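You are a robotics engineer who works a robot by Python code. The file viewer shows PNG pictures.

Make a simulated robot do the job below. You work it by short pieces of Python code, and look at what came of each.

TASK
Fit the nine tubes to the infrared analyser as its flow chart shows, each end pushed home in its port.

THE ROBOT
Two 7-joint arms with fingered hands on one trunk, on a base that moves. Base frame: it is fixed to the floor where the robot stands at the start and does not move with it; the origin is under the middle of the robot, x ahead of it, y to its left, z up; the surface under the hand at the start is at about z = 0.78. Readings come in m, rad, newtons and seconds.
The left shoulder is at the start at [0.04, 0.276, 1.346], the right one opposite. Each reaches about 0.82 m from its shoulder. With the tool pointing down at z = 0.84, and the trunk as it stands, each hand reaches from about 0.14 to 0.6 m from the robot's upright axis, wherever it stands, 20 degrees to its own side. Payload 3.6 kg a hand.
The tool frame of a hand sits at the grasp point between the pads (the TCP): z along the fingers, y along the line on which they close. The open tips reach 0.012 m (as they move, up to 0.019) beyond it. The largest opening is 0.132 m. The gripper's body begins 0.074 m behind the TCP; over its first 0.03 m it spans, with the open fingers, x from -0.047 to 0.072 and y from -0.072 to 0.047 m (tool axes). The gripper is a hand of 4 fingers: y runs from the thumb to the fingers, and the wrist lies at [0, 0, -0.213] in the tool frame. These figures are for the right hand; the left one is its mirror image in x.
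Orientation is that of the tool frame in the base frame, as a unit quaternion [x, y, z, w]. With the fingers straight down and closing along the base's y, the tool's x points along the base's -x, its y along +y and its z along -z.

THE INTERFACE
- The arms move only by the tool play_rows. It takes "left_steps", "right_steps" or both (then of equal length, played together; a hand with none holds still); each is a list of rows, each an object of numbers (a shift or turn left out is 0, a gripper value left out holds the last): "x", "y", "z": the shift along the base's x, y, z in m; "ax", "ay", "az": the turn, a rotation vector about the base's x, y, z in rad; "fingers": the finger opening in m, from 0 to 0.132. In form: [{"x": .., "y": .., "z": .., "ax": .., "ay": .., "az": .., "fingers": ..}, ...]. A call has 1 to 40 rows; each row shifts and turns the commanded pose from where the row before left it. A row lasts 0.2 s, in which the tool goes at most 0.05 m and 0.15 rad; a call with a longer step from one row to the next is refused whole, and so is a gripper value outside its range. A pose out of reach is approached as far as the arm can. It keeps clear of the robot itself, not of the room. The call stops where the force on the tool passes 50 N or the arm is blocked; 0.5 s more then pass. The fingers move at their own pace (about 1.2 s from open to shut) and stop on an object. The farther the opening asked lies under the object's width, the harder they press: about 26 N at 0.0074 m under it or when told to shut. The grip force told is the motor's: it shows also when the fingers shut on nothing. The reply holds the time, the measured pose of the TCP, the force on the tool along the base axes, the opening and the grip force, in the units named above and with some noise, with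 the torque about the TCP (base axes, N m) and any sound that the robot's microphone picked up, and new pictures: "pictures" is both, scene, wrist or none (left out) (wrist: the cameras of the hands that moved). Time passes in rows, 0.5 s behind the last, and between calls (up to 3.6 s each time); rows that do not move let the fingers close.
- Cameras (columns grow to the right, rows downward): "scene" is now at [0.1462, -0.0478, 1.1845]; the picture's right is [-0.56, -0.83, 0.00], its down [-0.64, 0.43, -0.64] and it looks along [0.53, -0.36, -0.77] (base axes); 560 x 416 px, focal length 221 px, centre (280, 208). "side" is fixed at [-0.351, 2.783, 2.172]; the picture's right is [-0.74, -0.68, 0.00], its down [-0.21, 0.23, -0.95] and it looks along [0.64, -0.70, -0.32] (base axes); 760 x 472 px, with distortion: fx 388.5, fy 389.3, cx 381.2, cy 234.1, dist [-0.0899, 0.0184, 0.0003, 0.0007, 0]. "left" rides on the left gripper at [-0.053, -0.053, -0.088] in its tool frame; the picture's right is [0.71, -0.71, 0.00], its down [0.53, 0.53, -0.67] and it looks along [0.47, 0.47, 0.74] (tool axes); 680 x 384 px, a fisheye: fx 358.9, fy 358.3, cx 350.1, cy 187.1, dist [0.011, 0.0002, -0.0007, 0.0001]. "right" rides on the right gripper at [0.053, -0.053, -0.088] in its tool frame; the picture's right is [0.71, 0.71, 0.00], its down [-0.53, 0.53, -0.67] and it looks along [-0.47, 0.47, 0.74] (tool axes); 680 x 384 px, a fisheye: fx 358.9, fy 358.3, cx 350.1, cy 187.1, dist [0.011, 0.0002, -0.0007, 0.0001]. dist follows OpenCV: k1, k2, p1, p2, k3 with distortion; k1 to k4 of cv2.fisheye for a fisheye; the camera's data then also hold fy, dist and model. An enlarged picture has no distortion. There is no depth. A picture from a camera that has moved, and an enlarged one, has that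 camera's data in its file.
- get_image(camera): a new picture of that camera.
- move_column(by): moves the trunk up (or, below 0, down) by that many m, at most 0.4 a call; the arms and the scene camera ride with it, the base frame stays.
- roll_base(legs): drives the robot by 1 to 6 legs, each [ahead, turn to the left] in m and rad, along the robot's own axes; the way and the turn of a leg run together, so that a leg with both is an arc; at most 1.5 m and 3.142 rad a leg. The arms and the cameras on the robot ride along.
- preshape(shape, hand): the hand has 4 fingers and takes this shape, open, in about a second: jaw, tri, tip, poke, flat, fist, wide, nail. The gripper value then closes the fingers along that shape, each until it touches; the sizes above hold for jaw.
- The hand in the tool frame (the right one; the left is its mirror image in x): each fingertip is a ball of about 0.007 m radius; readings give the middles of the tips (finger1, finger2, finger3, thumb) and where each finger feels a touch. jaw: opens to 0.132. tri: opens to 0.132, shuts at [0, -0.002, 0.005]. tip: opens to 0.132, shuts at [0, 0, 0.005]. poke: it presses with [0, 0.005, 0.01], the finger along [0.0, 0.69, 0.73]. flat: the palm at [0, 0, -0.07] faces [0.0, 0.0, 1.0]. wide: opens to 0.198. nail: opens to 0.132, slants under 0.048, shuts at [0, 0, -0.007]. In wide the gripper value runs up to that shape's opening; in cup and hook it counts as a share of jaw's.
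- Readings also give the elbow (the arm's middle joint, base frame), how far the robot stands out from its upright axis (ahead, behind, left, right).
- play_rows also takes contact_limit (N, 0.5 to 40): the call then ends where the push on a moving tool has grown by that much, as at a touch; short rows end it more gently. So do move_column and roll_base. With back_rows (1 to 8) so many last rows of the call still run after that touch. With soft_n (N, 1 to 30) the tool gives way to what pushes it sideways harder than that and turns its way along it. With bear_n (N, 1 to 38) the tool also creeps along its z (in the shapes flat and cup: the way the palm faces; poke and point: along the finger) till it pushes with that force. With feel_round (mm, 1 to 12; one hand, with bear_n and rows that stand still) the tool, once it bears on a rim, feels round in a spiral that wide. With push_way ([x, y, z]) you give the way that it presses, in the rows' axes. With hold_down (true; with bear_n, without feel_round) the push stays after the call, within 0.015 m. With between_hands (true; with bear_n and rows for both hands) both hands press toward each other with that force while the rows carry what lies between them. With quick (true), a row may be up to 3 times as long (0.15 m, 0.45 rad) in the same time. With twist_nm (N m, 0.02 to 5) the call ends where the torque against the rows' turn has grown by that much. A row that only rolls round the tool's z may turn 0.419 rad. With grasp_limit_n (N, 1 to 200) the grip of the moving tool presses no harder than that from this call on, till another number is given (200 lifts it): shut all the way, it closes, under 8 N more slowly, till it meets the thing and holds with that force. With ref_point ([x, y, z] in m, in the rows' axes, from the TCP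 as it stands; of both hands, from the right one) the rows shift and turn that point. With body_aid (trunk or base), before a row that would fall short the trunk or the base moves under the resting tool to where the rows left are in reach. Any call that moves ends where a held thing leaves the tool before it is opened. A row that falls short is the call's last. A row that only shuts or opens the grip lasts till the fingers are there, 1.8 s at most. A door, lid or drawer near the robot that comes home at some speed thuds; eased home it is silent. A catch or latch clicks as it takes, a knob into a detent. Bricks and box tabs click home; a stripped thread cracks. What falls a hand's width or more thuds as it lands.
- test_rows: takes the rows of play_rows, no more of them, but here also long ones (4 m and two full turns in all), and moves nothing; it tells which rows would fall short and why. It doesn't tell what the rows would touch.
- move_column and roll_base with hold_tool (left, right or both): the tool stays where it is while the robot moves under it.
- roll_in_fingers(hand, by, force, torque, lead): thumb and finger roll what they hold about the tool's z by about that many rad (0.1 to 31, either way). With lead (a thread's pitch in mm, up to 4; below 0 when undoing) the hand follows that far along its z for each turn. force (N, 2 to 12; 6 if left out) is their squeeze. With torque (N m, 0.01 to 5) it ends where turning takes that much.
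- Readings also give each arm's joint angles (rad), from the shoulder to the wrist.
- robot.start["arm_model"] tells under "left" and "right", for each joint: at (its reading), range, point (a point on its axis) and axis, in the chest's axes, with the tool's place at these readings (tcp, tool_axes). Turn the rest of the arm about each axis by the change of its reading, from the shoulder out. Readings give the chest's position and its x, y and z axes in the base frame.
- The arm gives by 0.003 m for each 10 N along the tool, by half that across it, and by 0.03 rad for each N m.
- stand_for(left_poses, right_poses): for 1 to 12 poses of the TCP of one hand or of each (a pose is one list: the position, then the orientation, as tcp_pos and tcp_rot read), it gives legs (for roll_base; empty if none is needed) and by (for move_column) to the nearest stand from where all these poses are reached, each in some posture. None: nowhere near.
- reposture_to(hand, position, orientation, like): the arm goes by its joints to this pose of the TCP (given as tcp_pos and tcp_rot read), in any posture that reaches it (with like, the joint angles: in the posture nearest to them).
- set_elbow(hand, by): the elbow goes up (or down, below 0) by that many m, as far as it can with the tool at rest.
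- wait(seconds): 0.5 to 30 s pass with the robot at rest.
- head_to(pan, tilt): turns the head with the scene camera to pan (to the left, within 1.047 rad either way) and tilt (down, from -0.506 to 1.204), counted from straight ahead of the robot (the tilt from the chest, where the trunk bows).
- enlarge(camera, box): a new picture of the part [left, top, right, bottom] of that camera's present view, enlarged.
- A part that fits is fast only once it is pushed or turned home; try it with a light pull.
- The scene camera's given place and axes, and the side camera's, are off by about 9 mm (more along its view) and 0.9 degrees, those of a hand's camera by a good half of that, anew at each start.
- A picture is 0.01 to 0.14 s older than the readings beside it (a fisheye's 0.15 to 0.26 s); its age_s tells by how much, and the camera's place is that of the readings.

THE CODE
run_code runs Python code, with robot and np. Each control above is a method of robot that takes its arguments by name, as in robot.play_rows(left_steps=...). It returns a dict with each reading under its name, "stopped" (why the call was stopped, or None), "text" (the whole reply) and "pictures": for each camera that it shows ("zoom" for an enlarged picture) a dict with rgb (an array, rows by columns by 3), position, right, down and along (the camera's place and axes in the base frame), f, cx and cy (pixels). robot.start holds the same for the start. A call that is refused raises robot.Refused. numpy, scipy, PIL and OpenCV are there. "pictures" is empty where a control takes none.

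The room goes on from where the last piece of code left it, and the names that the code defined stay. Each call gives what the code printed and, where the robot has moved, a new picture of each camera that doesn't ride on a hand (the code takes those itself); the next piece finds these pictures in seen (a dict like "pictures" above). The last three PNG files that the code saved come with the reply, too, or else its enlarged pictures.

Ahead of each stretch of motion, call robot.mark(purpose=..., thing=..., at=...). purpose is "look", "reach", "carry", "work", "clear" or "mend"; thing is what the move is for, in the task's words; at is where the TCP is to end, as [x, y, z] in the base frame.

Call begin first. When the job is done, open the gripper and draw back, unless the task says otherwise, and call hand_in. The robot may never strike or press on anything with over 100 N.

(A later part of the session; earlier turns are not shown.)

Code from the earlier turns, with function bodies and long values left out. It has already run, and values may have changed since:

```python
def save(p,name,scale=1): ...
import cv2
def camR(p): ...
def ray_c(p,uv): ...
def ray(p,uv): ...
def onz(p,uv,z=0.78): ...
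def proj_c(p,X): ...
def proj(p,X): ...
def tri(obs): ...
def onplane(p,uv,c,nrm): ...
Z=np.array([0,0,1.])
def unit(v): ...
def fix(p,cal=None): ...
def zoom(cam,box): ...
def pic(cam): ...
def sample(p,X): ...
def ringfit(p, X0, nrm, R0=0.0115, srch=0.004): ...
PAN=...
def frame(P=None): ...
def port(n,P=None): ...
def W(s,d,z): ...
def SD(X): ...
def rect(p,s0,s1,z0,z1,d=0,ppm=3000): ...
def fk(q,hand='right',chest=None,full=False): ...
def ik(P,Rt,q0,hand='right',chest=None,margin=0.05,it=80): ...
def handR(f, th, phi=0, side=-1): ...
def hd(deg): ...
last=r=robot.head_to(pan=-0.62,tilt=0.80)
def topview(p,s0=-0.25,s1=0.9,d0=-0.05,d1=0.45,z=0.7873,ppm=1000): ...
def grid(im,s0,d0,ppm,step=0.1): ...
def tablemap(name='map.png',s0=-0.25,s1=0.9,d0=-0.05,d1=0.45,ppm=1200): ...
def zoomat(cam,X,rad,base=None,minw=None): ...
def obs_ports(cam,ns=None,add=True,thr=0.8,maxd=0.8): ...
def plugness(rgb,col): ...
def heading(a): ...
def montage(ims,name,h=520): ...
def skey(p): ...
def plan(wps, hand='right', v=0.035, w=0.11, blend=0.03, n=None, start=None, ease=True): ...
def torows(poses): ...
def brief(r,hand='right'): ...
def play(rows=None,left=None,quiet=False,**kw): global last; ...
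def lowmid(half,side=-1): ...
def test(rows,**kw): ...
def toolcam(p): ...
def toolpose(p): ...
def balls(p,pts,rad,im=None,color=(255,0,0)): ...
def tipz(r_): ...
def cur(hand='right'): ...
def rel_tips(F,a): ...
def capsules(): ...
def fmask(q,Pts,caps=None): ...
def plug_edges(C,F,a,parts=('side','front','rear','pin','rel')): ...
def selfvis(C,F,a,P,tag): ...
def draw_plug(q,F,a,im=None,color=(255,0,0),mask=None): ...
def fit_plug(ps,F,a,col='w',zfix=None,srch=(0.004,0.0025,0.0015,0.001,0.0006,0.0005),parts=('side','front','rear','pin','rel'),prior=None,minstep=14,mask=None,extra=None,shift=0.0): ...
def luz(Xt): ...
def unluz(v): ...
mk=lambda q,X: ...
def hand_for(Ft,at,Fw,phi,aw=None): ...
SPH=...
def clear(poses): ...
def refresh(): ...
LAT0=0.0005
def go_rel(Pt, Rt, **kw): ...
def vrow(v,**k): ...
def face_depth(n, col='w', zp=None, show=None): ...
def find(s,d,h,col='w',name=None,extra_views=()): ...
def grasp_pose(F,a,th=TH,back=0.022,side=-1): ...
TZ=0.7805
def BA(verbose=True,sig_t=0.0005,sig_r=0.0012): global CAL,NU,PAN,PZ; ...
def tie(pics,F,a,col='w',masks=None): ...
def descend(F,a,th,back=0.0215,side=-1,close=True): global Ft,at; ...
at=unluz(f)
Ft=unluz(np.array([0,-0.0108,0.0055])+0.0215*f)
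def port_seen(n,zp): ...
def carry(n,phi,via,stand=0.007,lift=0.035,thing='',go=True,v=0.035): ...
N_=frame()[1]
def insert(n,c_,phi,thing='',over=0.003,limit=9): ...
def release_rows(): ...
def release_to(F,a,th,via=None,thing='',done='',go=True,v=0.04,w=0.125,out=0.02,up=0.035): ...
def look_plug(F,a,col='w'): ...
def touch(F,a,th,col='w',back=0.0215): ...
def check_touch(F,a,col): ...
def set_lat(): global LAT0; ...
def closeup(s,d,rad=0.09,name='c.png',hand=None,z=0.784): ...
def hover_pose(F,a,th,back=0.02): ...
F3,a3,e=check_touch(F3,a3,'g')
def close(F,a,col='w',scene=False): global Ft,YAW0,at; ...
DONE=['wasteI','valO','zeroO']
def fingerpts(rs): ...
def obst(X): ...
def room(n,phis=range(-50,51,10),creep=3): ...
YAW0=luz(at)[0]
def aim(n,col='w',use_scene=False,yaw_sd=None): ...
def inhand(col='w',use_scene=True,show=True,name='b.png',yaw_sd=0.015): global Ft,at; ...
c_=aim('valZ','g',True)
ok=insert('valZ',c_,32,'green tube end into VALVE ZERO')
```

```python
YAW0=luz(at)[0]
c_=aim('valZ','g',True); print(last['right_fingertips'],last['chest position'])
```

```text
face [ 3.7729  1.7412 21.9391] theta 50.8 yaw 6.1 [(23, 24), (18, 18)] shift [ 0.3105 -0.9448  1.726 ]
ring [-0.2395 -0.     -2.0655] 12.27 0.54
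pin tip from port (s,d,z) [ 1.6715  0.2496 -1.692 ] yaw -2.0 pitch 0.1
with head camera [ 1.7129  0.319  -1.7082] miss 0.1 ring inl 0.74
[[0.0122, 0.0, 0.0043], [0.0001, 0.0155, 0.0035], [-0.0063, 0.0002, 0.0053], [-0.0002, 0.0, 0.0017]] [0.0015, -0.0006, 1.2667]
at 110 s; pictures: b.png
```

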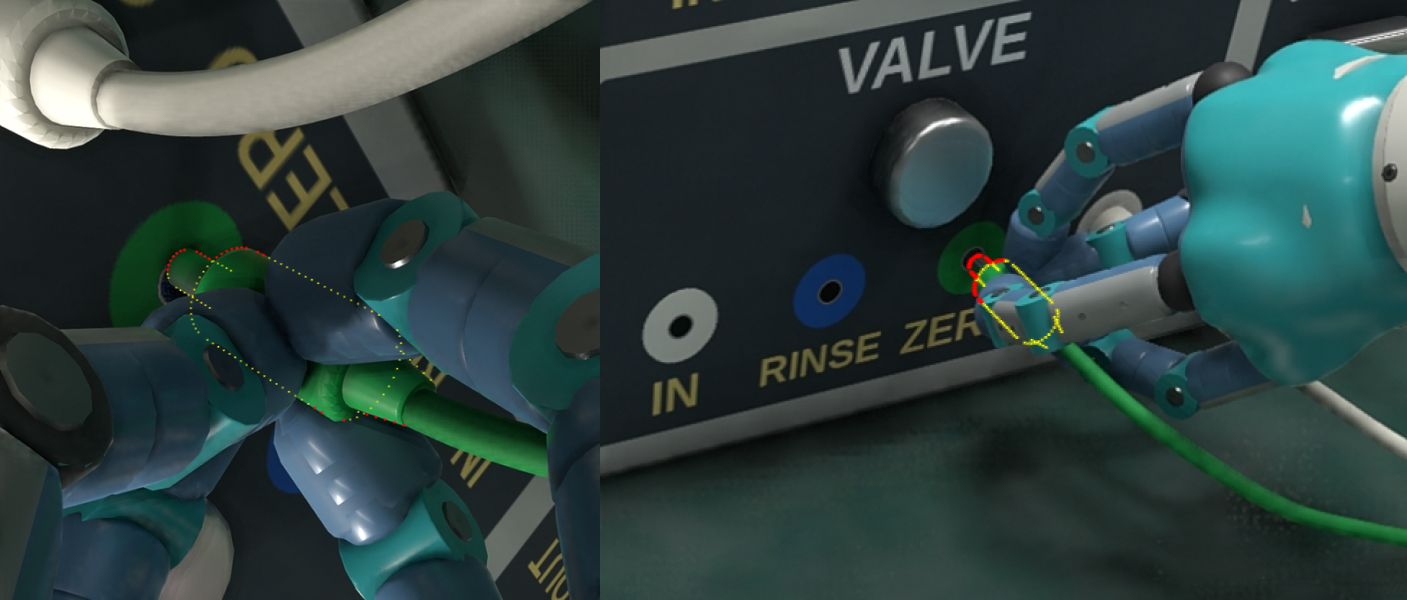

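```python
P,R=last['campose']; Pt,Rt=hand_for(Ft,at,c_-N_*(0.011+0.002),np.radians(32))
robot.mark(purpose='mend',thing='green tube end at VALVE ZERO',at=Pt.tolist())
r=play(torows(plan([(P-N_*0.0017,None,None),(Pt,Rt,None)],start=(P,R),v=0.003,w=0.04,ease=False,blend=0.0005)))
c_=aim('valZ','g',True)
```

```text
t 110.6 stop None sdz [0.4031 0.0301 0.8409] F [-0.7, 0.4, -0.1] T [0.02, -0.04, -0.02] gap 0.0055 grip 26.1 q [0.731, 1.309, -1.695, 1.621, -0.86, -0.517, 0.862]
['right_touch: [[0.011, 0.0026, 0.0076], [0.0028, 0.0137, 0.0059], -, -]', "right joints allow a turn about the tool's z of: [5.934, -4.189]"]
face [ 3.8425  1.8156 22.1003] theta 51.1 yaw 6.3 [(20, 21), (11, 11)] shift [-0.2606 -0.5513  0.4106]
ring [ 0.5584  0.     -1.0101] 12.17 0.65
pin tip from port (s,d,z) [-1.1932 -0.4641  0.6189] yaw 0.4 pitch 0.2
at 111 s; pictures: scene, side, b.png
```

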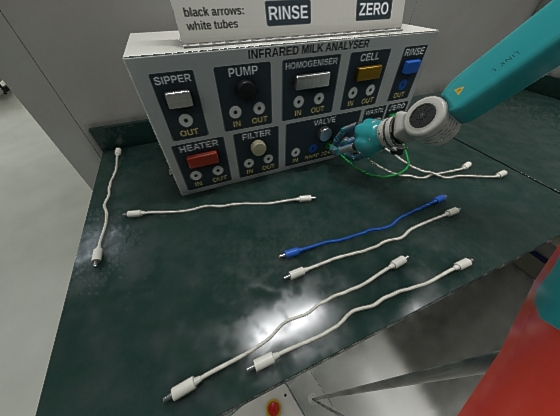

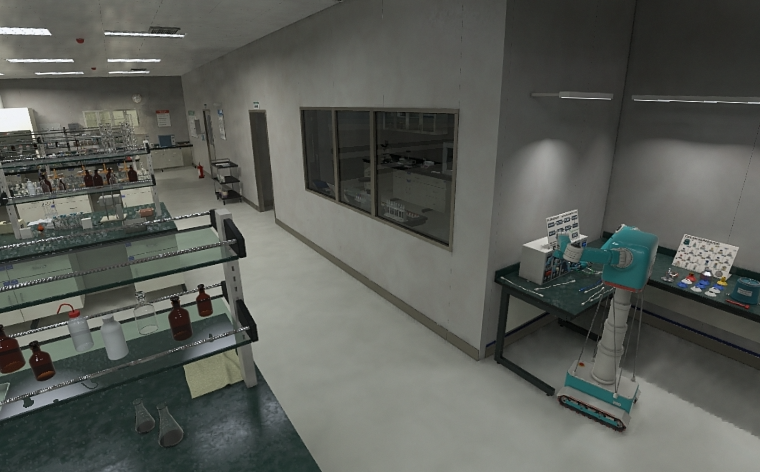

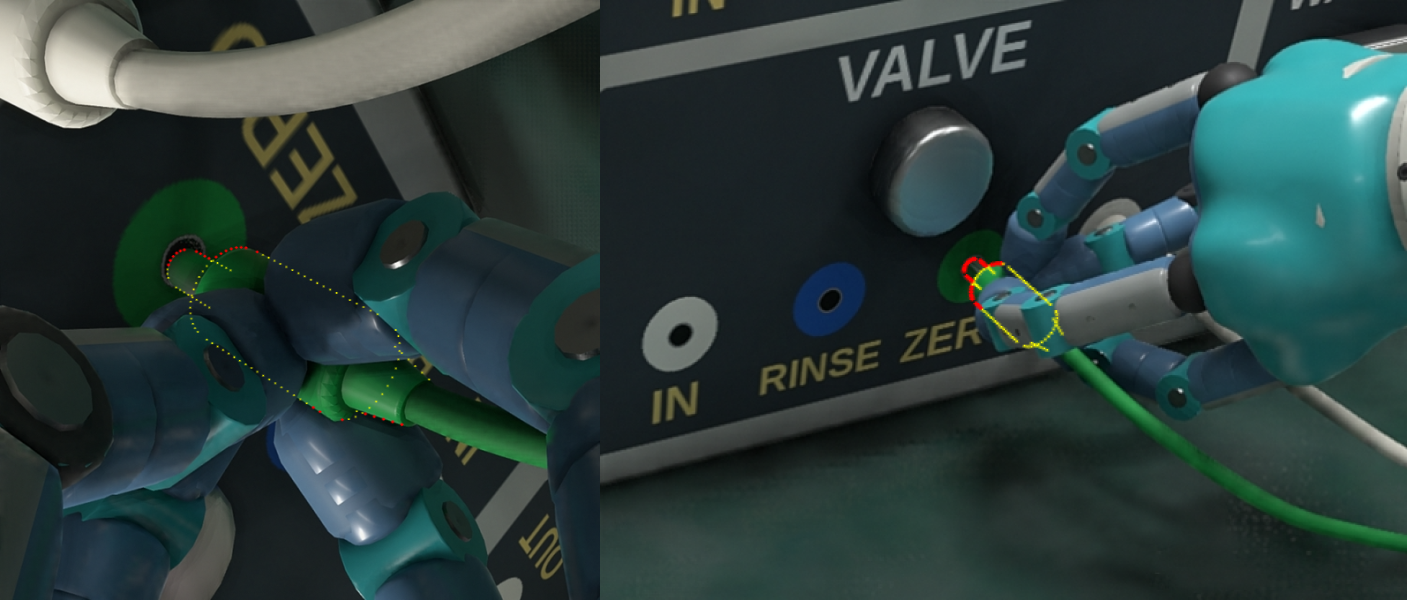

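```python
S_=frame()[2]; P0=cur()[0]
robot.mark(purpose='work',thing='green tube end into VALVE ZERO',at=(P0+N_*0.011).tolist())
r=play([vrow(N_*0.001+S_*0.0005-Z*0.0002)]+[vrow(N_*0.002)]*7,contact_limit=9); print('went',(SD(cur()[0])-SD(P0))*1000)
if 'snap' in r['text']: DONE.append('valZ'); tablemap()
else: c_=aim('valZ','g',True)
```

```text
t 112.7 stop None sdz [0.4028 0.0184 0.8397] F [-7.3, 0.0, -1.0] T [0.03, 0.07, 0.02] gap 0.0054 grip 26.3 q [0.744, 1.293, -1.682, 1.58, -0.853, -0.476, 0.867]
['right_touch: [[0.0112, 0.0029, 0.0068], [0.0035, 0.0134, 0.006], -, -]', "right joints allow a turn about the tool's z of: [6.283, -4.363]", 'heard: snap']
went [ -0.3271 -11.2727  -0.6437]
at 113 s; pictures: scene, side, map.png
```

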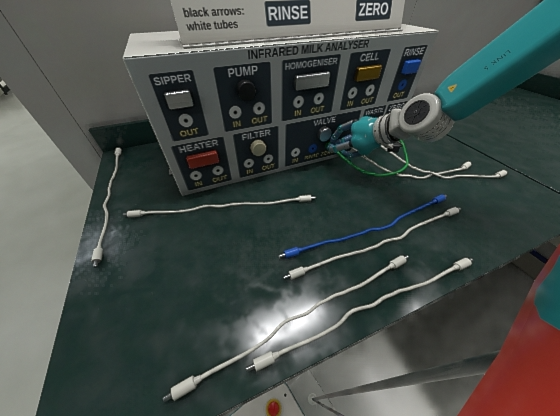

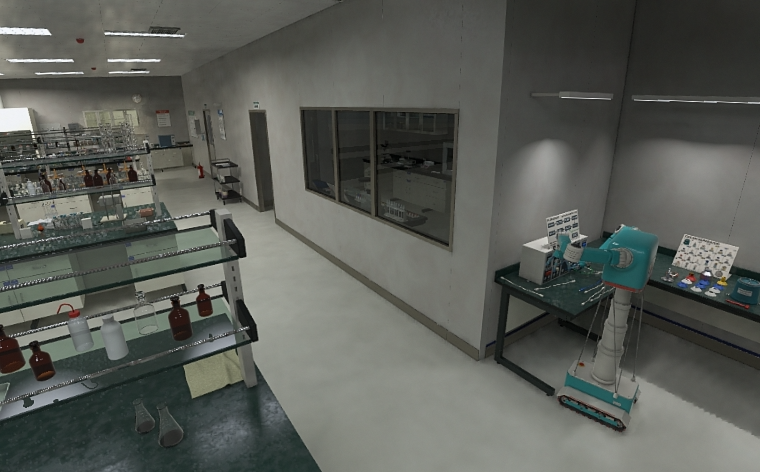

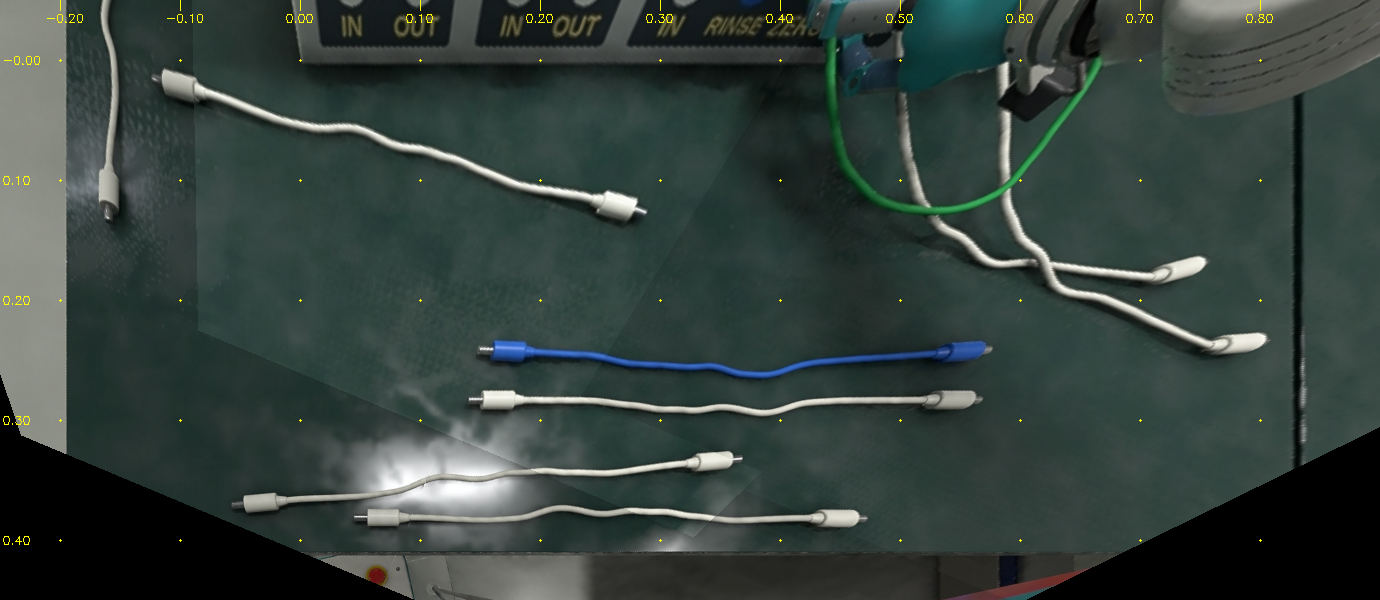

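```python
def pick(s,d,h,col,th,thing,done,via=None,**kw):
    global FP,aP
    FP,aP=find(s,d,h,col)
    if not release_to(FP,aP,th,via=via,thing=thing,done=done,**kw): return False
    return pick2(col,th,thing)
def pick2(col,th,thing):
    global F3,a3,FP,aP
    F2,a2=look_plug(FP,aP,col)
    if np.linalg.norm(F2-FP)>0.004: print('plug not where it was'); return False
    robot.mark(purpose='reach',thing=thing,at=grasp_pose(F2,a2,th)[0].tolist())
    F3,a3,e=touch(F2,a2,th,col)
    return 18.5<e[0]<23 and abs(e[1])<3 and abs(last['campose'][0][2]-0.802)<0.0025
THl=np.radians(53)
ok=pick(0.16,0.242,90,'b',THl,'blue tube, first end','green tube end in VALVE ZERO'); print(ok)
```

```text
plug at [0.1606 0.2416 0.7864] heading 87.8 [(93, 97)]
21 ('panel', (0.031, 'kn2', 0), 'table', (0.029, 'kn0', 17)) every row is in reach
t 114.0 stop None sdz [0.4083 0.0322 0.8467] F [0.0, -0.1, 0.0] T [0.0, 0.0, 0.0] gap 0.0305 grip 0.0 q [0.719, 1.337, -1.679, 1.648, -0.862, -0.511, 0.857]
["right joints allow a turn about the tool's z of: [5.934, -4.189]"]
t 117.9 stop None sdz [0.1953 0.242  0.824 ] F [0.1, 0.5, -0.1] T [0.01, -0.02, 0.0] gap 0.0291 grip 0.0 q [0.88, 1.148, -1.946, 1.841, -2.297, -0.276, 0.768]
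["right joints allow a turn about the tool's z of: [2.618, -4.189]"]
[[0.0217, -0.0003, 0.0055], [-0.001, 0.0215, 0.0046], [-0.0206, -0.0001, 0.0047], [-0.0003, -0.0204, 0.0046]]
hand cam: diff [-0.6259 -2.6026 -0.6426] heading 85.8 (was 87.8) [(45, 45)]
t 119.9 stop stopped in row 6 (right hand): the force on the tool changed by as much as was asked; the commanded pose now lies on the row's line, as far along as the tool got sdz [0.1802 0.2439 0.8013] F [-0.1, 0.2, 1.1] T [-0.03, 0.0, -0.03] gap 0.0291 grip 0.1 q [0.813, 1.077, -1.89, 1.778, -2.264, -0.253, 0.724]
['right_touch: [[0.0388, 0.0035, -0.003], [0.0041, 0.0399, -0.0034], -, -]', "right joints allow a turn about the tool's z of: [2.618, -4.189]", "stopped in row 6 (right hand): the force on the tool changed by as much as was asked; the commanded pose now lies on the row's line, as far along as the tool got"]
face from pinch (along,left,up) [21.7724 -0.5383 -2.9549] yaw 0.6 [(51, 53)] tcp z 0.8031
True
at 120 s; pictures: scene, side, b.png
```

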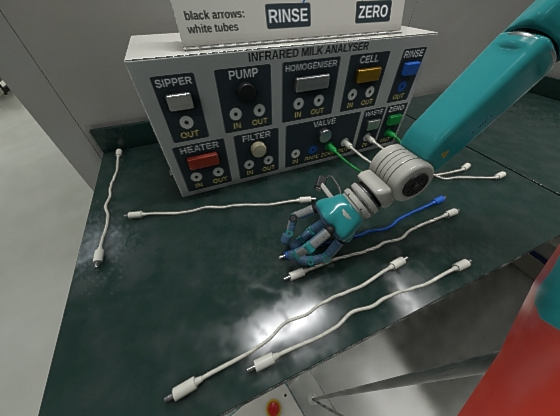

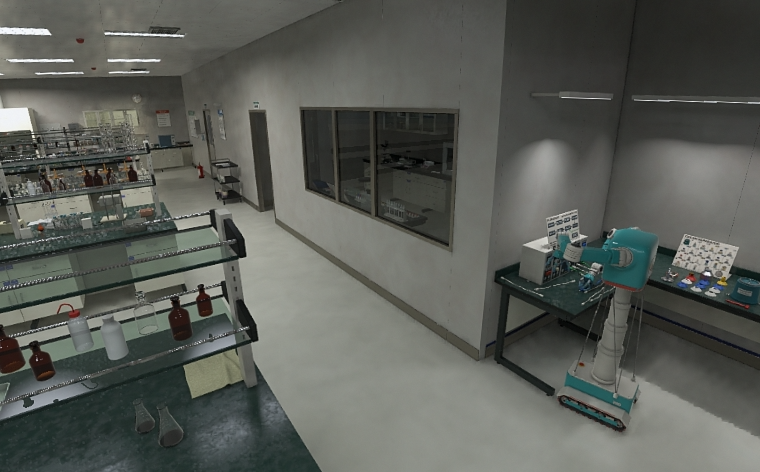

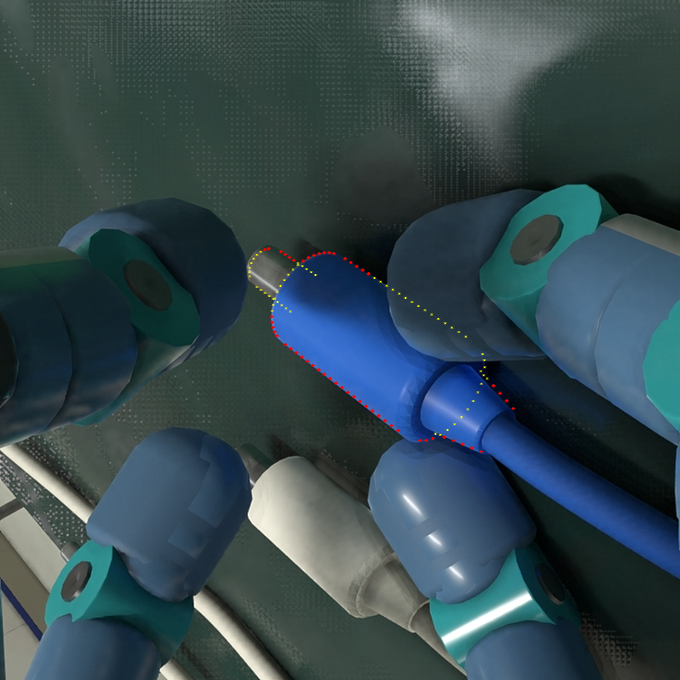

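```python
F,a,ps=close(F3,a3,'b',True); YAW0=luz(at)[0]
room('valR')
```

```text
t 121.8 stop None sdz [0.1802 0.2437 0.8011] F [-1.0, -0.4, -0.3] T [0.01, -0.01, -0.02] gap 0.0078 grip 26.4 q [0.813, 1.077, -1.89, 1.777, -2.264, -0.255, 0.724]
['right_mean force: [-0.24, 0.17, 0.06]', 'right_touch: [[0.0121, 0.0031, 0.0049], [0.0037, 0.0116, 0.0052], -, -]', "right joints allow a turn about the tool's z of: [2.618, -4.189]"]
[[0.0136, 0.0, 0.0036], [0.0001, 0.0137, 0.0035], [-0.0048, 0.0004, 0.0044], [0.0003, -0.0029, 0.0024]]
face [ 0.4233  3.1635 23.4421] theta 51.5 yaw -0.2 [(26, 35), (55, 57)] shift [ 0.2248 -0.3496 -0.2497]
valR  -50   6.0 panel   f2 |   3.0 panel   f3 |   9.7 knob    f3
valR  -40   6.0 panel   f2 |   3.0 panel   f3 |   4.8 knob    f3
valR  -30   6.0 panel   f2 |  -0.5 knob    f3 |  -0.4 knob    f3
valR  -20   2.0 knob    f3 |  -7.5 knob    f3 |  -3.9 knob    f3
valR  -10  -0.8 knob    f3 |  -7.7 knob    f3 |  -4.8 knob    f3
valR    0  -2.1 knob    f3 |  -7.7 knob    f3 |  -4.8 knob    f3
valR   10  -2.2 knob    f3 |  -7.7 knob    f3 |  -4.4 knob    f3
valR   20  -2.1 knob    f3 |  -7.6 knob    f3 |  -2.3 knob    f3
valR   30  -1.2 knob    f2 |  -1.1 knob    f3 |   2.4 knob    f3
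valR   40  -4.2 knob    f2 |  -6.4 knob    f2 |  -1.0 knob    f2
valR   50  -5.1 knob    f2 |  -7.7 knob    f2 |  -8.0 valZ    f3
at 122 s; pictures: scene, side, b.png
```

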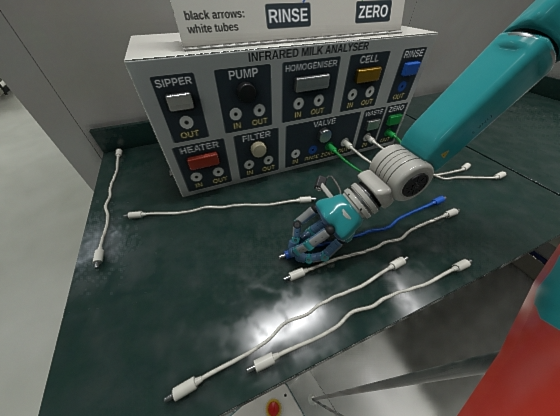

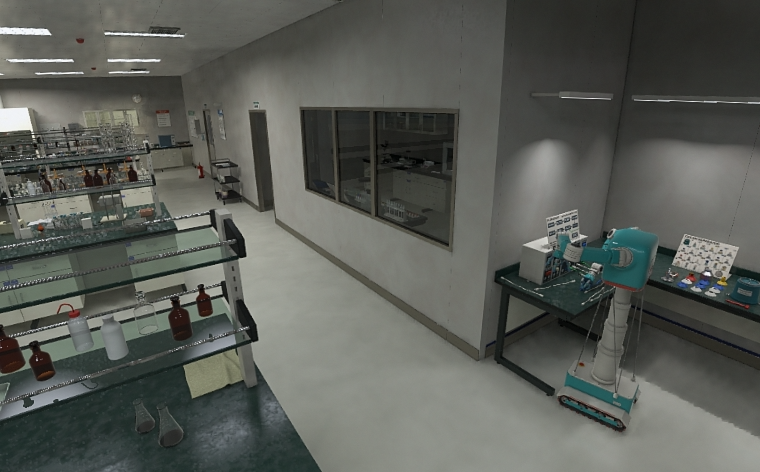

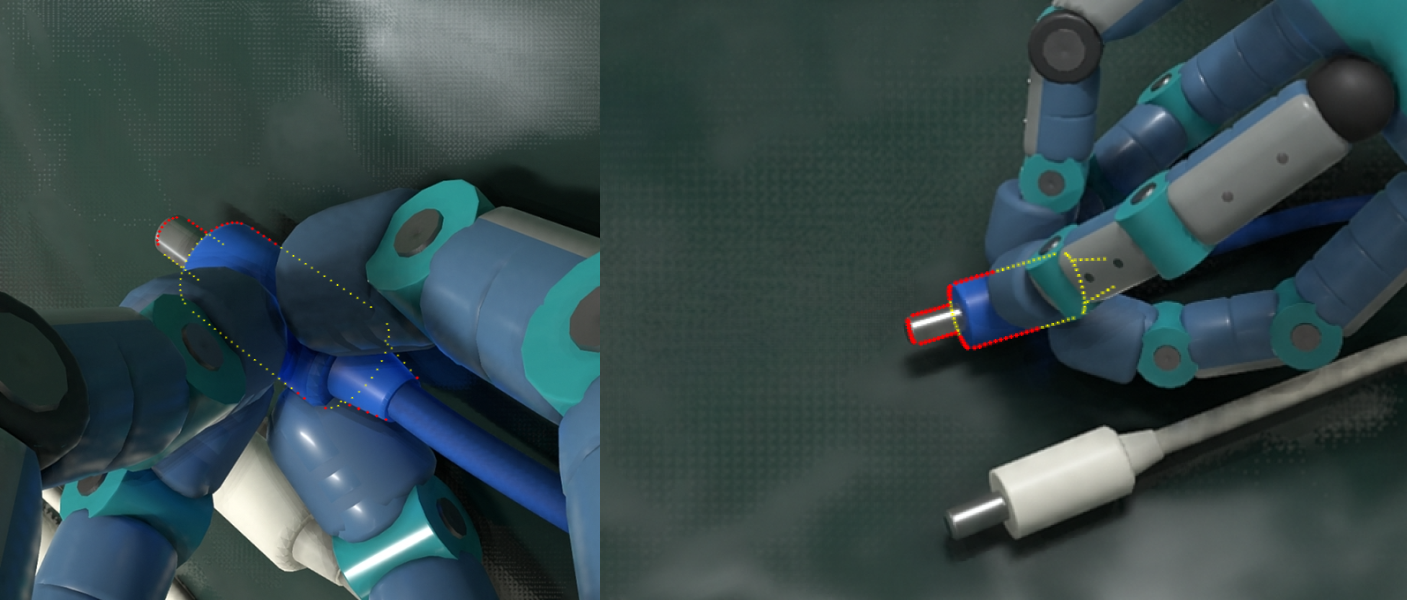

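```python
def crept(deg):
    h=luz(at); th=np.arctan2(h[2],h[1])-np.radians(deg); a2=unit(unluz([h[0],np.cos(th),np.sin(th)])); return Ft+(a2-at)*0.022,a2
def carry(n,phi,via,stand=0.007,lift=0.035,thing='',go=True,v=0.035,creep=2.5,appr=(0.045,0.008,0.0)):
    global Ft,at
    N=frame()[1]; P,R=cur(); Fc,ac=crept(creep); Pt,Rt=hand_for(Fc,ac,port(n)-N*(0.011+stand),np.radians(phi))
    wps=[(P+Z*lift,None,None)] if lift else []
    for s,d,z,h,ph in via: wps.append(hand_for(Ft,at,W(s,d,z),np.radians(ph),hd(h))+(None,))
    wps+=[(Pt-N*appr[0]+Z*appr[1]+frame()[2]*appr[2],Rt,None),(Pt-N*0.015,Rt,None),(Pt,Rt,None)]
    poses=plan(wps,blend=0.05,v=v); rows=torows(poses); t=test(rows[:40]); print(len(rows),clear(poses),t)
    if go and t.startswith('every'):
        robot.mark(purpose='carry',thing=thing,at=Pt.tolist())
        for i in range(0,len(rows),40):
            r=play(rows[i:i+40])
            if r['stopped']: return False
        Ft,at=crept(creep*0.6)
        return True
    return False
def align(n,c_,phi,thing,stand=0.003):
    N=frame()[1]; P,R=last['campose']; Pt,Rt=hand_for(Ft,at,c_-N*(0.011+stand),np.radians(phi))
    robot.mark(purpose='carry',thing=thing,at=Pt.tolist())
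    return play(torows(plan([(Pt,Rt,None)],start=(P,R),v=0.003,w=0.04,ease=False)))
def miss(c_):
    P,R=last['campose']; e=SD(P+R@(Ft+at*0.011))-SD(c_); return np.hypot(e[0],e[2]),np.degrees(np.arccos((R@at)@frame()[1]))
def insert(n,c_,phi,thing='',over=0.003,limit=9):
    N=frame()[1]; P,R=last['campose']; F=P+R@Ft; d0=(c_-F)@N-0.011; st=min(0.002,d0)
    if miss(c_)[1]>1.5: Pt,Rt=hand_for(Ft,at,c_-N*(0.011+st),np.radians(phi))
    else: Pt,Rt=c_-N*st-R@(Ft+at*0.011),R
    Pt=Pt+Z*0.0003
    rows=torows(plan([(Pt,Rt,None)],start=(P,R),v=0.003,w=0.04,ease=False))
    L=st+0.011+over; rows+=[vrow(N*0.0012)]+[vrow(N*(L-0.0012)/6)]*6
    robot.mark(purpose='work',thing=thing,at=(Pt+N*(st+0.011)).tolist())
    r=play(rows,contact_limit=limit); P2,R2_=cur()
    print('face from port (s,d,z)',(SD(P2+R2_@Ft)-SD(c_))*1000,'push %.1f'%-(np.array(r['right_ft_force'])@N))
    insert.im=zoom('right',[280,80,480,230])['rgb']
    ok='snap' in r['text']
    if ok: DONE.append(n)
    return ok
def line_up(n,phi,col,thing,use_scene=False):
    global c_
    c_=aim(n,col,use_scene); ims=list(inhand.ims)
    if inhand.inl[0][0]<0.65*inhand.inl[0][1] or inhand.inl[0][0]<15: print('poor fit'); return False
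    m=miss(c_)
    if m[0]>0.006 or m[1]>10: print('far off'); return False
    if m[0]>0.0016 or m[1]>2.5:
        align(n,c_,phi,thing); c_=aim(n,col,use_scene); ims+=inhand.ims[:1]
    montage(ims,'b.png',520); return True
if carry('valR',-35,[(0.26,0.13,0.85,45,-10)],thing='blue tube to VALVE RINSE'): print(line_up('valR',-35,'b','blue tube to VALVE RINSE'))
```

```text
19 ('panel', (0.034, 'kn2', 19), 'table', (0.008, 'kn0', 0)) every row is in reach
t 126.6 stop None sdz [0.3392 0.0381 0.8414] F [-0.4, 0.1, -0.6] T [0.02, 0.0, 0.04] gap 0.0078 grip 25.9 q [0.979, 0.913, -1.834, 1.726, 0.119, -1.442, -0.707]
['right_touch: [[0.0116, 0.0033, 0.0059], [0.0031, 0.0118, 0.006], -, -]', "right joints allow a turn about the tool's z of: [5.411, -2.793]"]
face [ 0.0936  4.4179 22.6779] theta 46.2 yaw -1.7 [(29, 29)] shift [0. 0. 0.]
ring [-0.4347 -1.8128  0.5574] 11.81 0.9
pin tip from port (s,d,z) [ 1.0455  7.6568 -0.3304] yaw 0.3 pitch 3.3
t 127.4 stop None sdz [0.3376 0.0327 0.8441] F [-0.2, 0.6, -0.1] T [-0.01, 0.01, 0.0] gap 0.0078 grip 25.6 q [1.005, 0.925, -1.82, 1.724, 0.19, -1.398, -0.764]
['right_touch: [[0.0118, 0.0036, 0.0051], [0.0026, 0.0121, 0.0066], -, -]', "right joints allow a turn about the tool's z of: [5.411, -2.793]"]
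face [ 0.1362  4.412  22.812 ] theta 46.1 yaw -1.7 [(29, 30)] shift [0. 0. 0.]
ring [-0.4144 -0.729   1.9061] 11.99 0.76
pin tip from port (s,d,z) [-1.4049  1.4098 -0.6957] yaw 0.3 pitch -0.1
True
at 127 s; pictures: scene, side, b.png
```

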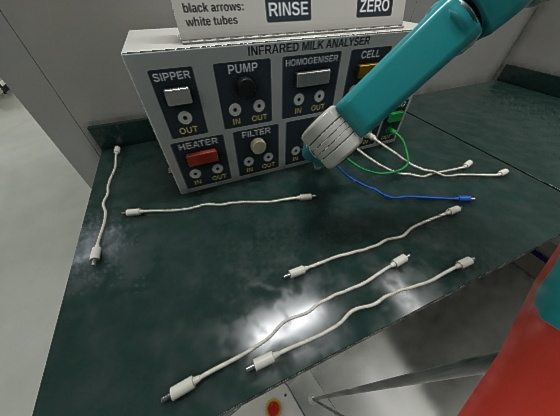

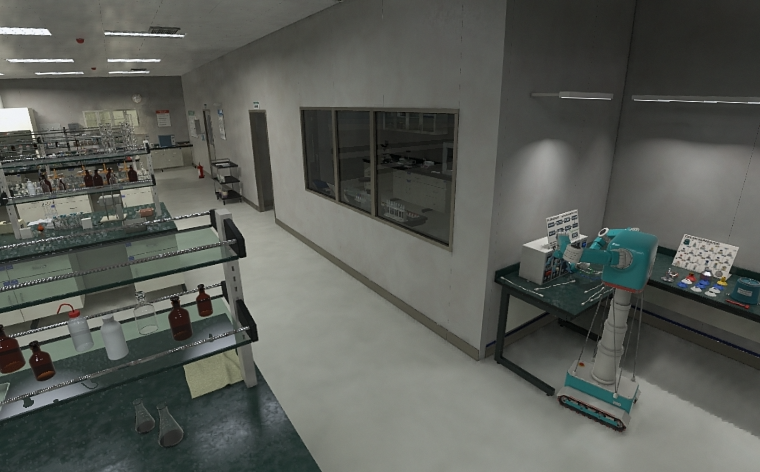

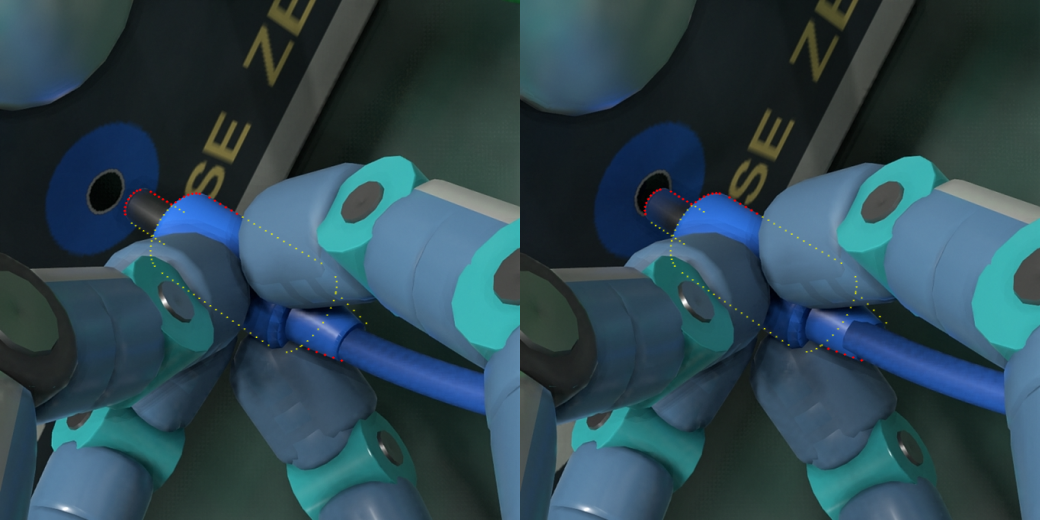

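```python
ok=insert('valR',c_+N_*0.0003-Z*0.0004-S_*0.0002,-35,'blue tube end into VALVE RINSE'); print(ok); save(insert.im,'a.png')
if ok: tablemap()
```

```text
t 129.1 stop stopped in row 6 (right hand): the force on the tool changed by as much as was asked; the commanded pose now lies on the row's line, as far along as the tool got sdz [0.3385 0.0299 0.8427] F [-0.4, 0.8, -1.8] T [0.04, 0.02, -0.02] gap 0.0078 grip 26.1 q [1.005, 0.927, -1.815, 1.714, 0.199, -1.386, -0.773]
['right_touch: [[0.0116, 0.0032, 0.0047], [0.0033, 0.0123, 0.0057], -, -]', "right joints allow a turn about the tool's z of: [5.411, -2.793]", "stopped in row 6 (right hand): the force on the tool changed by as much as was asked; the commanded pose now lies on the row's line, as far along as the tool got"]
face from port (s,d,z) [ 0.8892 11.5786 -1.2746] push 0.6
False
at 129 s; pictures: scene, side, a.png
```

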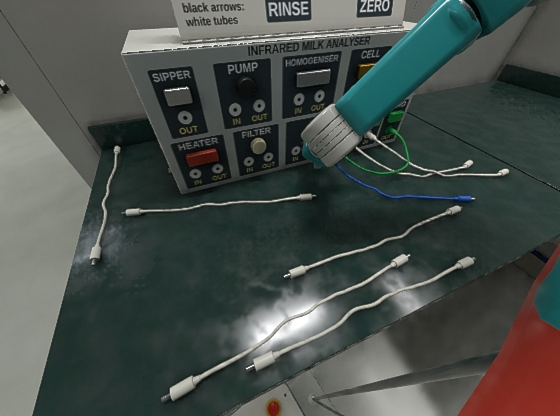

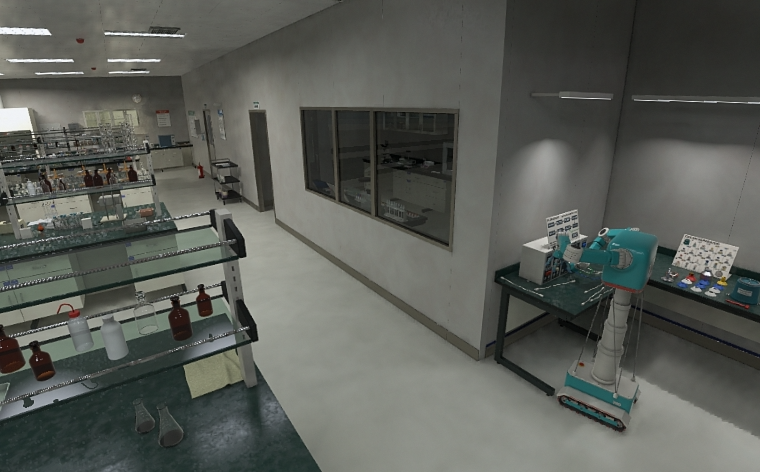

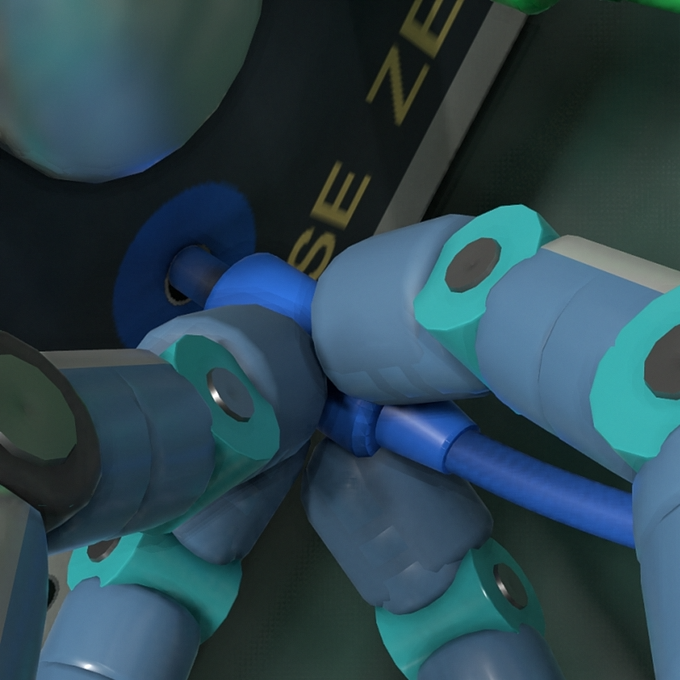

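```python
def rim_miss(n,col):
    set_lat(); N=frame()[1]; F,a,ps=inhand(col,use_scene=False,yaw_sd=0.02); q=fix(ps[0]); tip=F+a*0.011
    uv,R_,inl,c=ringfit(q,port(n),N,0.0122,0.003)
    tp=onplane(q,proj(q,tip),port(n),N)[0]
    print('ring',(SD(c)-SD(port(n)))*1000,R_*1000,inl,'tip d',SD(tip)[1]*1000,'miss (s,z)',(SD(tp)-SD(c))[[0,2]]*1000)
    return tip-(tp-c)
c_=rim_miss('valR','b')
zp=zoom('right',[300,105,370,175]); save(zp,'a.png')
```

```text
face [ 0.1838  3.7707 22.848 ] theta 47.4 yaw -1.5 [(31, 31)] shift [0. 0. 0.]
ring [-0.0904 -0.     -1.5497] 12.183628455357534 0.6666666666666666 tip d 0.06374540987198132 miss (s,z) [0.7802 0.9437]
at 129 s; pictures: b.png, a.png
```

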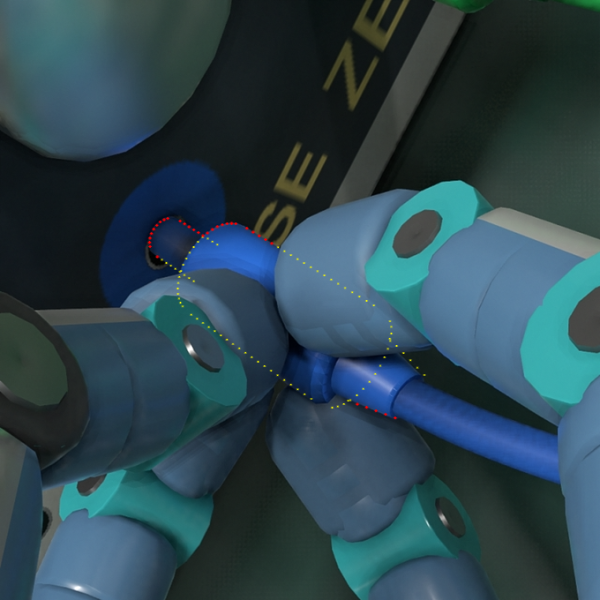

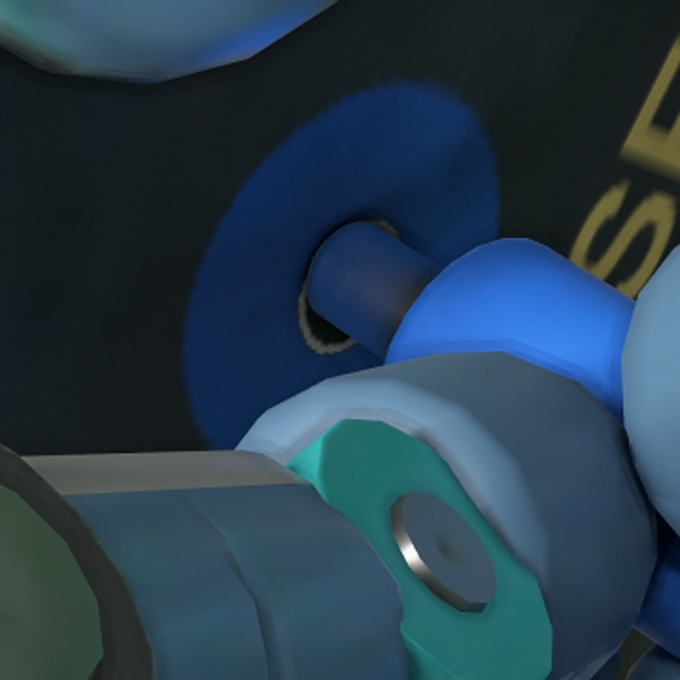

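```python
def slide_in(n,c_,thing,limit=9):
    N=frame()[1]; P,R=last['campose']; e=c_-(P+R@(Ft+at*0.011)); e-=(e@N)*N; P0=cur()[0]
    robot.mark(purpose='work',thing=thing,at=(P0+e+N*0.011).tolist())
    r=play([vrow(e*0.6-N*0.0002),vrow(e*0.4),vrow(N*0.0008)]+[vrow(N*0.0019)]*7,contact_limit=limit); print('went',(SD(cur()[0])-SD(P0))*1000)
    insert.im=zoom('right',[280,80,480,230])['rgb']; ok='snap' in r['text']
    if ok: DONE.append(n)
    return ok
ok=slide_in('valR',c_,'blue tube end into VALVE RINSE'); print(ok); save(insert.im,'a.png')
if ok: tablemap()
```

```text
t 131.4 stop None sdz [0.3364 0.0186 0.8414] F [-7.0, 2.7, -3.5] T [0.03, -0.01, -0.07] gap 0.0078 grip 26.0 q [1.009, 0.909, -1.806, 1.665, 0.209, -1.36, -0.791]
['right_touch: [[0.0117, 0.0022, 0.0061], [0.0028, 0.0126, 0.0062], -, -]', "right joints allow a turn about the tool's z of: [5.411, -2.793]", 'heard: snap']
went [ -2.3926 -11.7191  -1.9728]
True
at 131 s; pictures: scene, side, a.png, map.png
```

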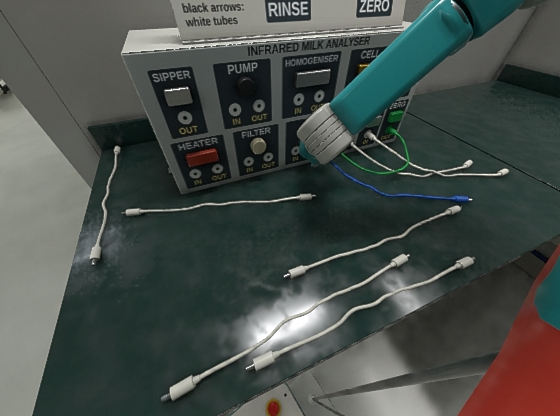

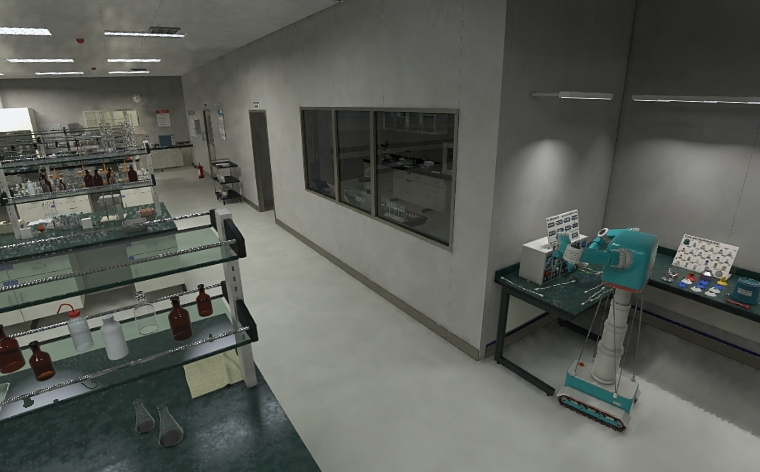

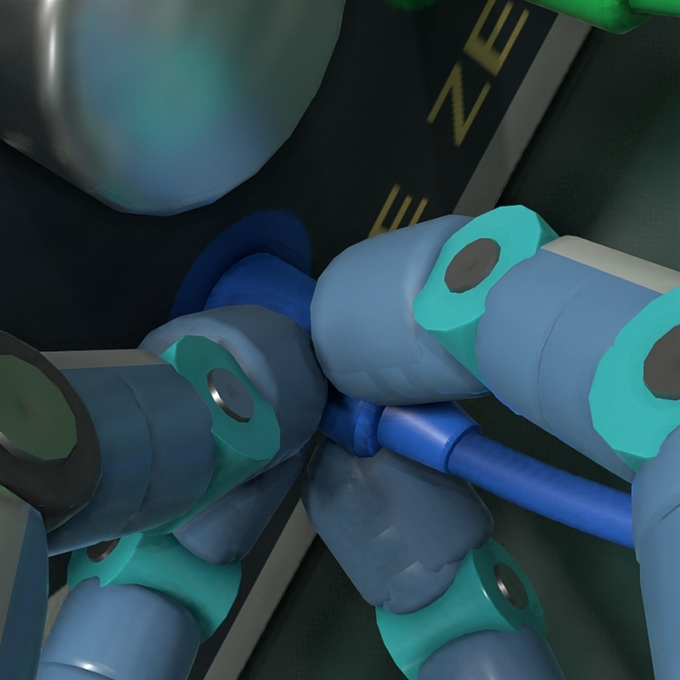

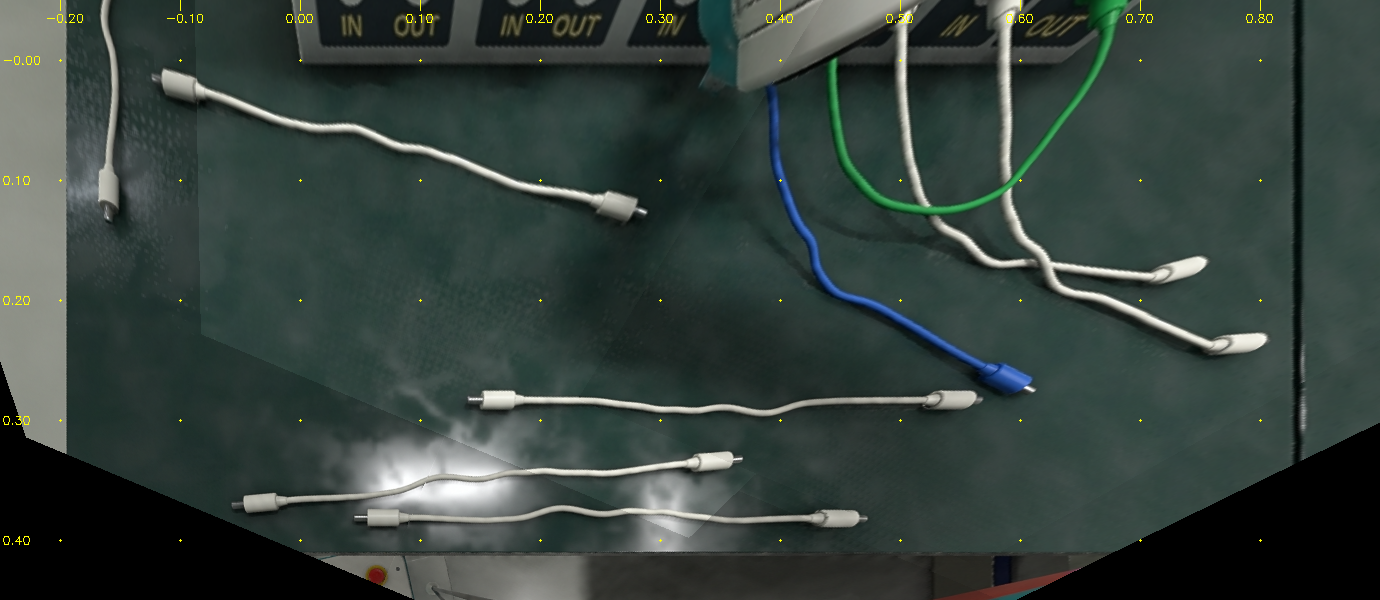

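```python
ok=pick(0.152,0.283,90,'w',THl,'third white tube, first end','blue tube end in VALVE RINSE'); print(ok)
if ok:
    im0=cv2.imread('b.png')[...,::-1]
    F,a,ps=close(F3,a3,'w',True); YAW0=luz(at)[0]; room('valI',range(-30,31,15))
```

```text
plug at [0.1517 0.2831 0.7864] heading 90.2 [(88, 97)]
21 ('panel', (0.029, 'kn3', 0), 'table', (0.029, 'kn0', 17)) every row is in reach
t 132.7 stop None sdz [0.3343 0.0334 0.8495] F [0.8, 0.8, -1.1] T [-0.01, -0.01, 0.0] gap 0.0305 grip 0.0 q [1.007, 0.925, -1.806, 1.737, 0.195, -1.417, -0.777]
["right joints allow a turn about the tool's z of: [5.411, -2.793]"]
t 136.5 stop None sdz [0.1864 0.2827 0.8234] F [0.6, 1.1, -0.4] T [0.02, 0.0, -0.01] gap 0.0293 grip 0.0 q [0.368, 1.183, -1.309, 1.95, -1.026, 0.23, -0.742]
["right joints allow a turn about the tool's z of: [5.934, -2.443]"]
[[0.0208, 0.0001, 0.0055], [0.0005, 0.0205, 0.0049], [-0.0216, -0.0006, 0.0055], [0.0004, -0.0205, 0.0051]]
hand cam: diff [ 1.1032 -1.5663 -0.7646] heading 88.6 (was 90.2) [(42, 43)]
t 138.4 stop stopped in row 6 (right hand): the force on the tool changed by as much as was asked; the commanded pose now lies on the row's line, as far along as the tool got sdz [0.1709 0.2827 0.8024] F [0.9, -1.4, 1.9] T [-0.04, 0.01, 0.01] gap 0.0286 grip 0.0 q [0.37, 1.108, -1.339, 1.892, -1.052, 0.182, -0.74]
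['right_touch: [[0.0255, 0.0038, 0.0097], [0.0041, 0.0377, -0.003], -, -]', "right joints allow a turn about the tool's z of: [5.934, -2.443]", "stopped in row 6 (right hand): the force on the tool changed by as much as was asked; the commanded pose now lies on the row's line, as far along as the tool got"]
face from pinch (along,left,up) [22.1135  0.1458 -2.5073] yaw 0.5 [(46, 48)] tcp z 0.8028
True
t 140.4 stop None sdz [0.171  0.282  0.8026] F [0.6, -0.3, -0.7] T [-0.02, 0.01, 0.01] gap 0.0081 grip 25.5 q [0.368, 1.105, -1.335, 1.888, -1.051, 0.185, -0.742]
['right_mean force: [-0.11, -0.12, 0.25]', 'right_touch: [[0.0114, 0.0036, 0.0064], [0.0032, 0.0131, 0.0046], -, -]', "right joints allow a turn about the tool's z of: [5.934, -2.443]"]
[[0.0131, 0.0004, 0.0038], [-0.0001, 0.0157, 0.0038], [-0.0067, 0.0001, 0.0049], [0.0003, -0.0002, 0.0017]]
face [ 2.9722  3.4516 23.6852] theta 51.9 yaw 4.1 [(20, 25), (55, 57)] shift [ 0.5626 -0.3546  0.4988]
valI  -30   6.3 panel   f2 |   2.9 panel   f2 |   9.6 panel   f2
valI  -15   6.3 panel   f2 |   2.9 panel   f2 |   9.6 panel   f2
valI    0   6.3 panel   f2 |   2.9 panel   f2 |   9.6 panel   f2
valI   15   6.3 panel   f2 |   2.9 panel   f2 |   9.6 panel   f2
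valI   30   6.3 panel   f2 |   2.9 panel   f2 |   6.4 valR    f3
at 140 s; pictures: scene, side, b.png
```

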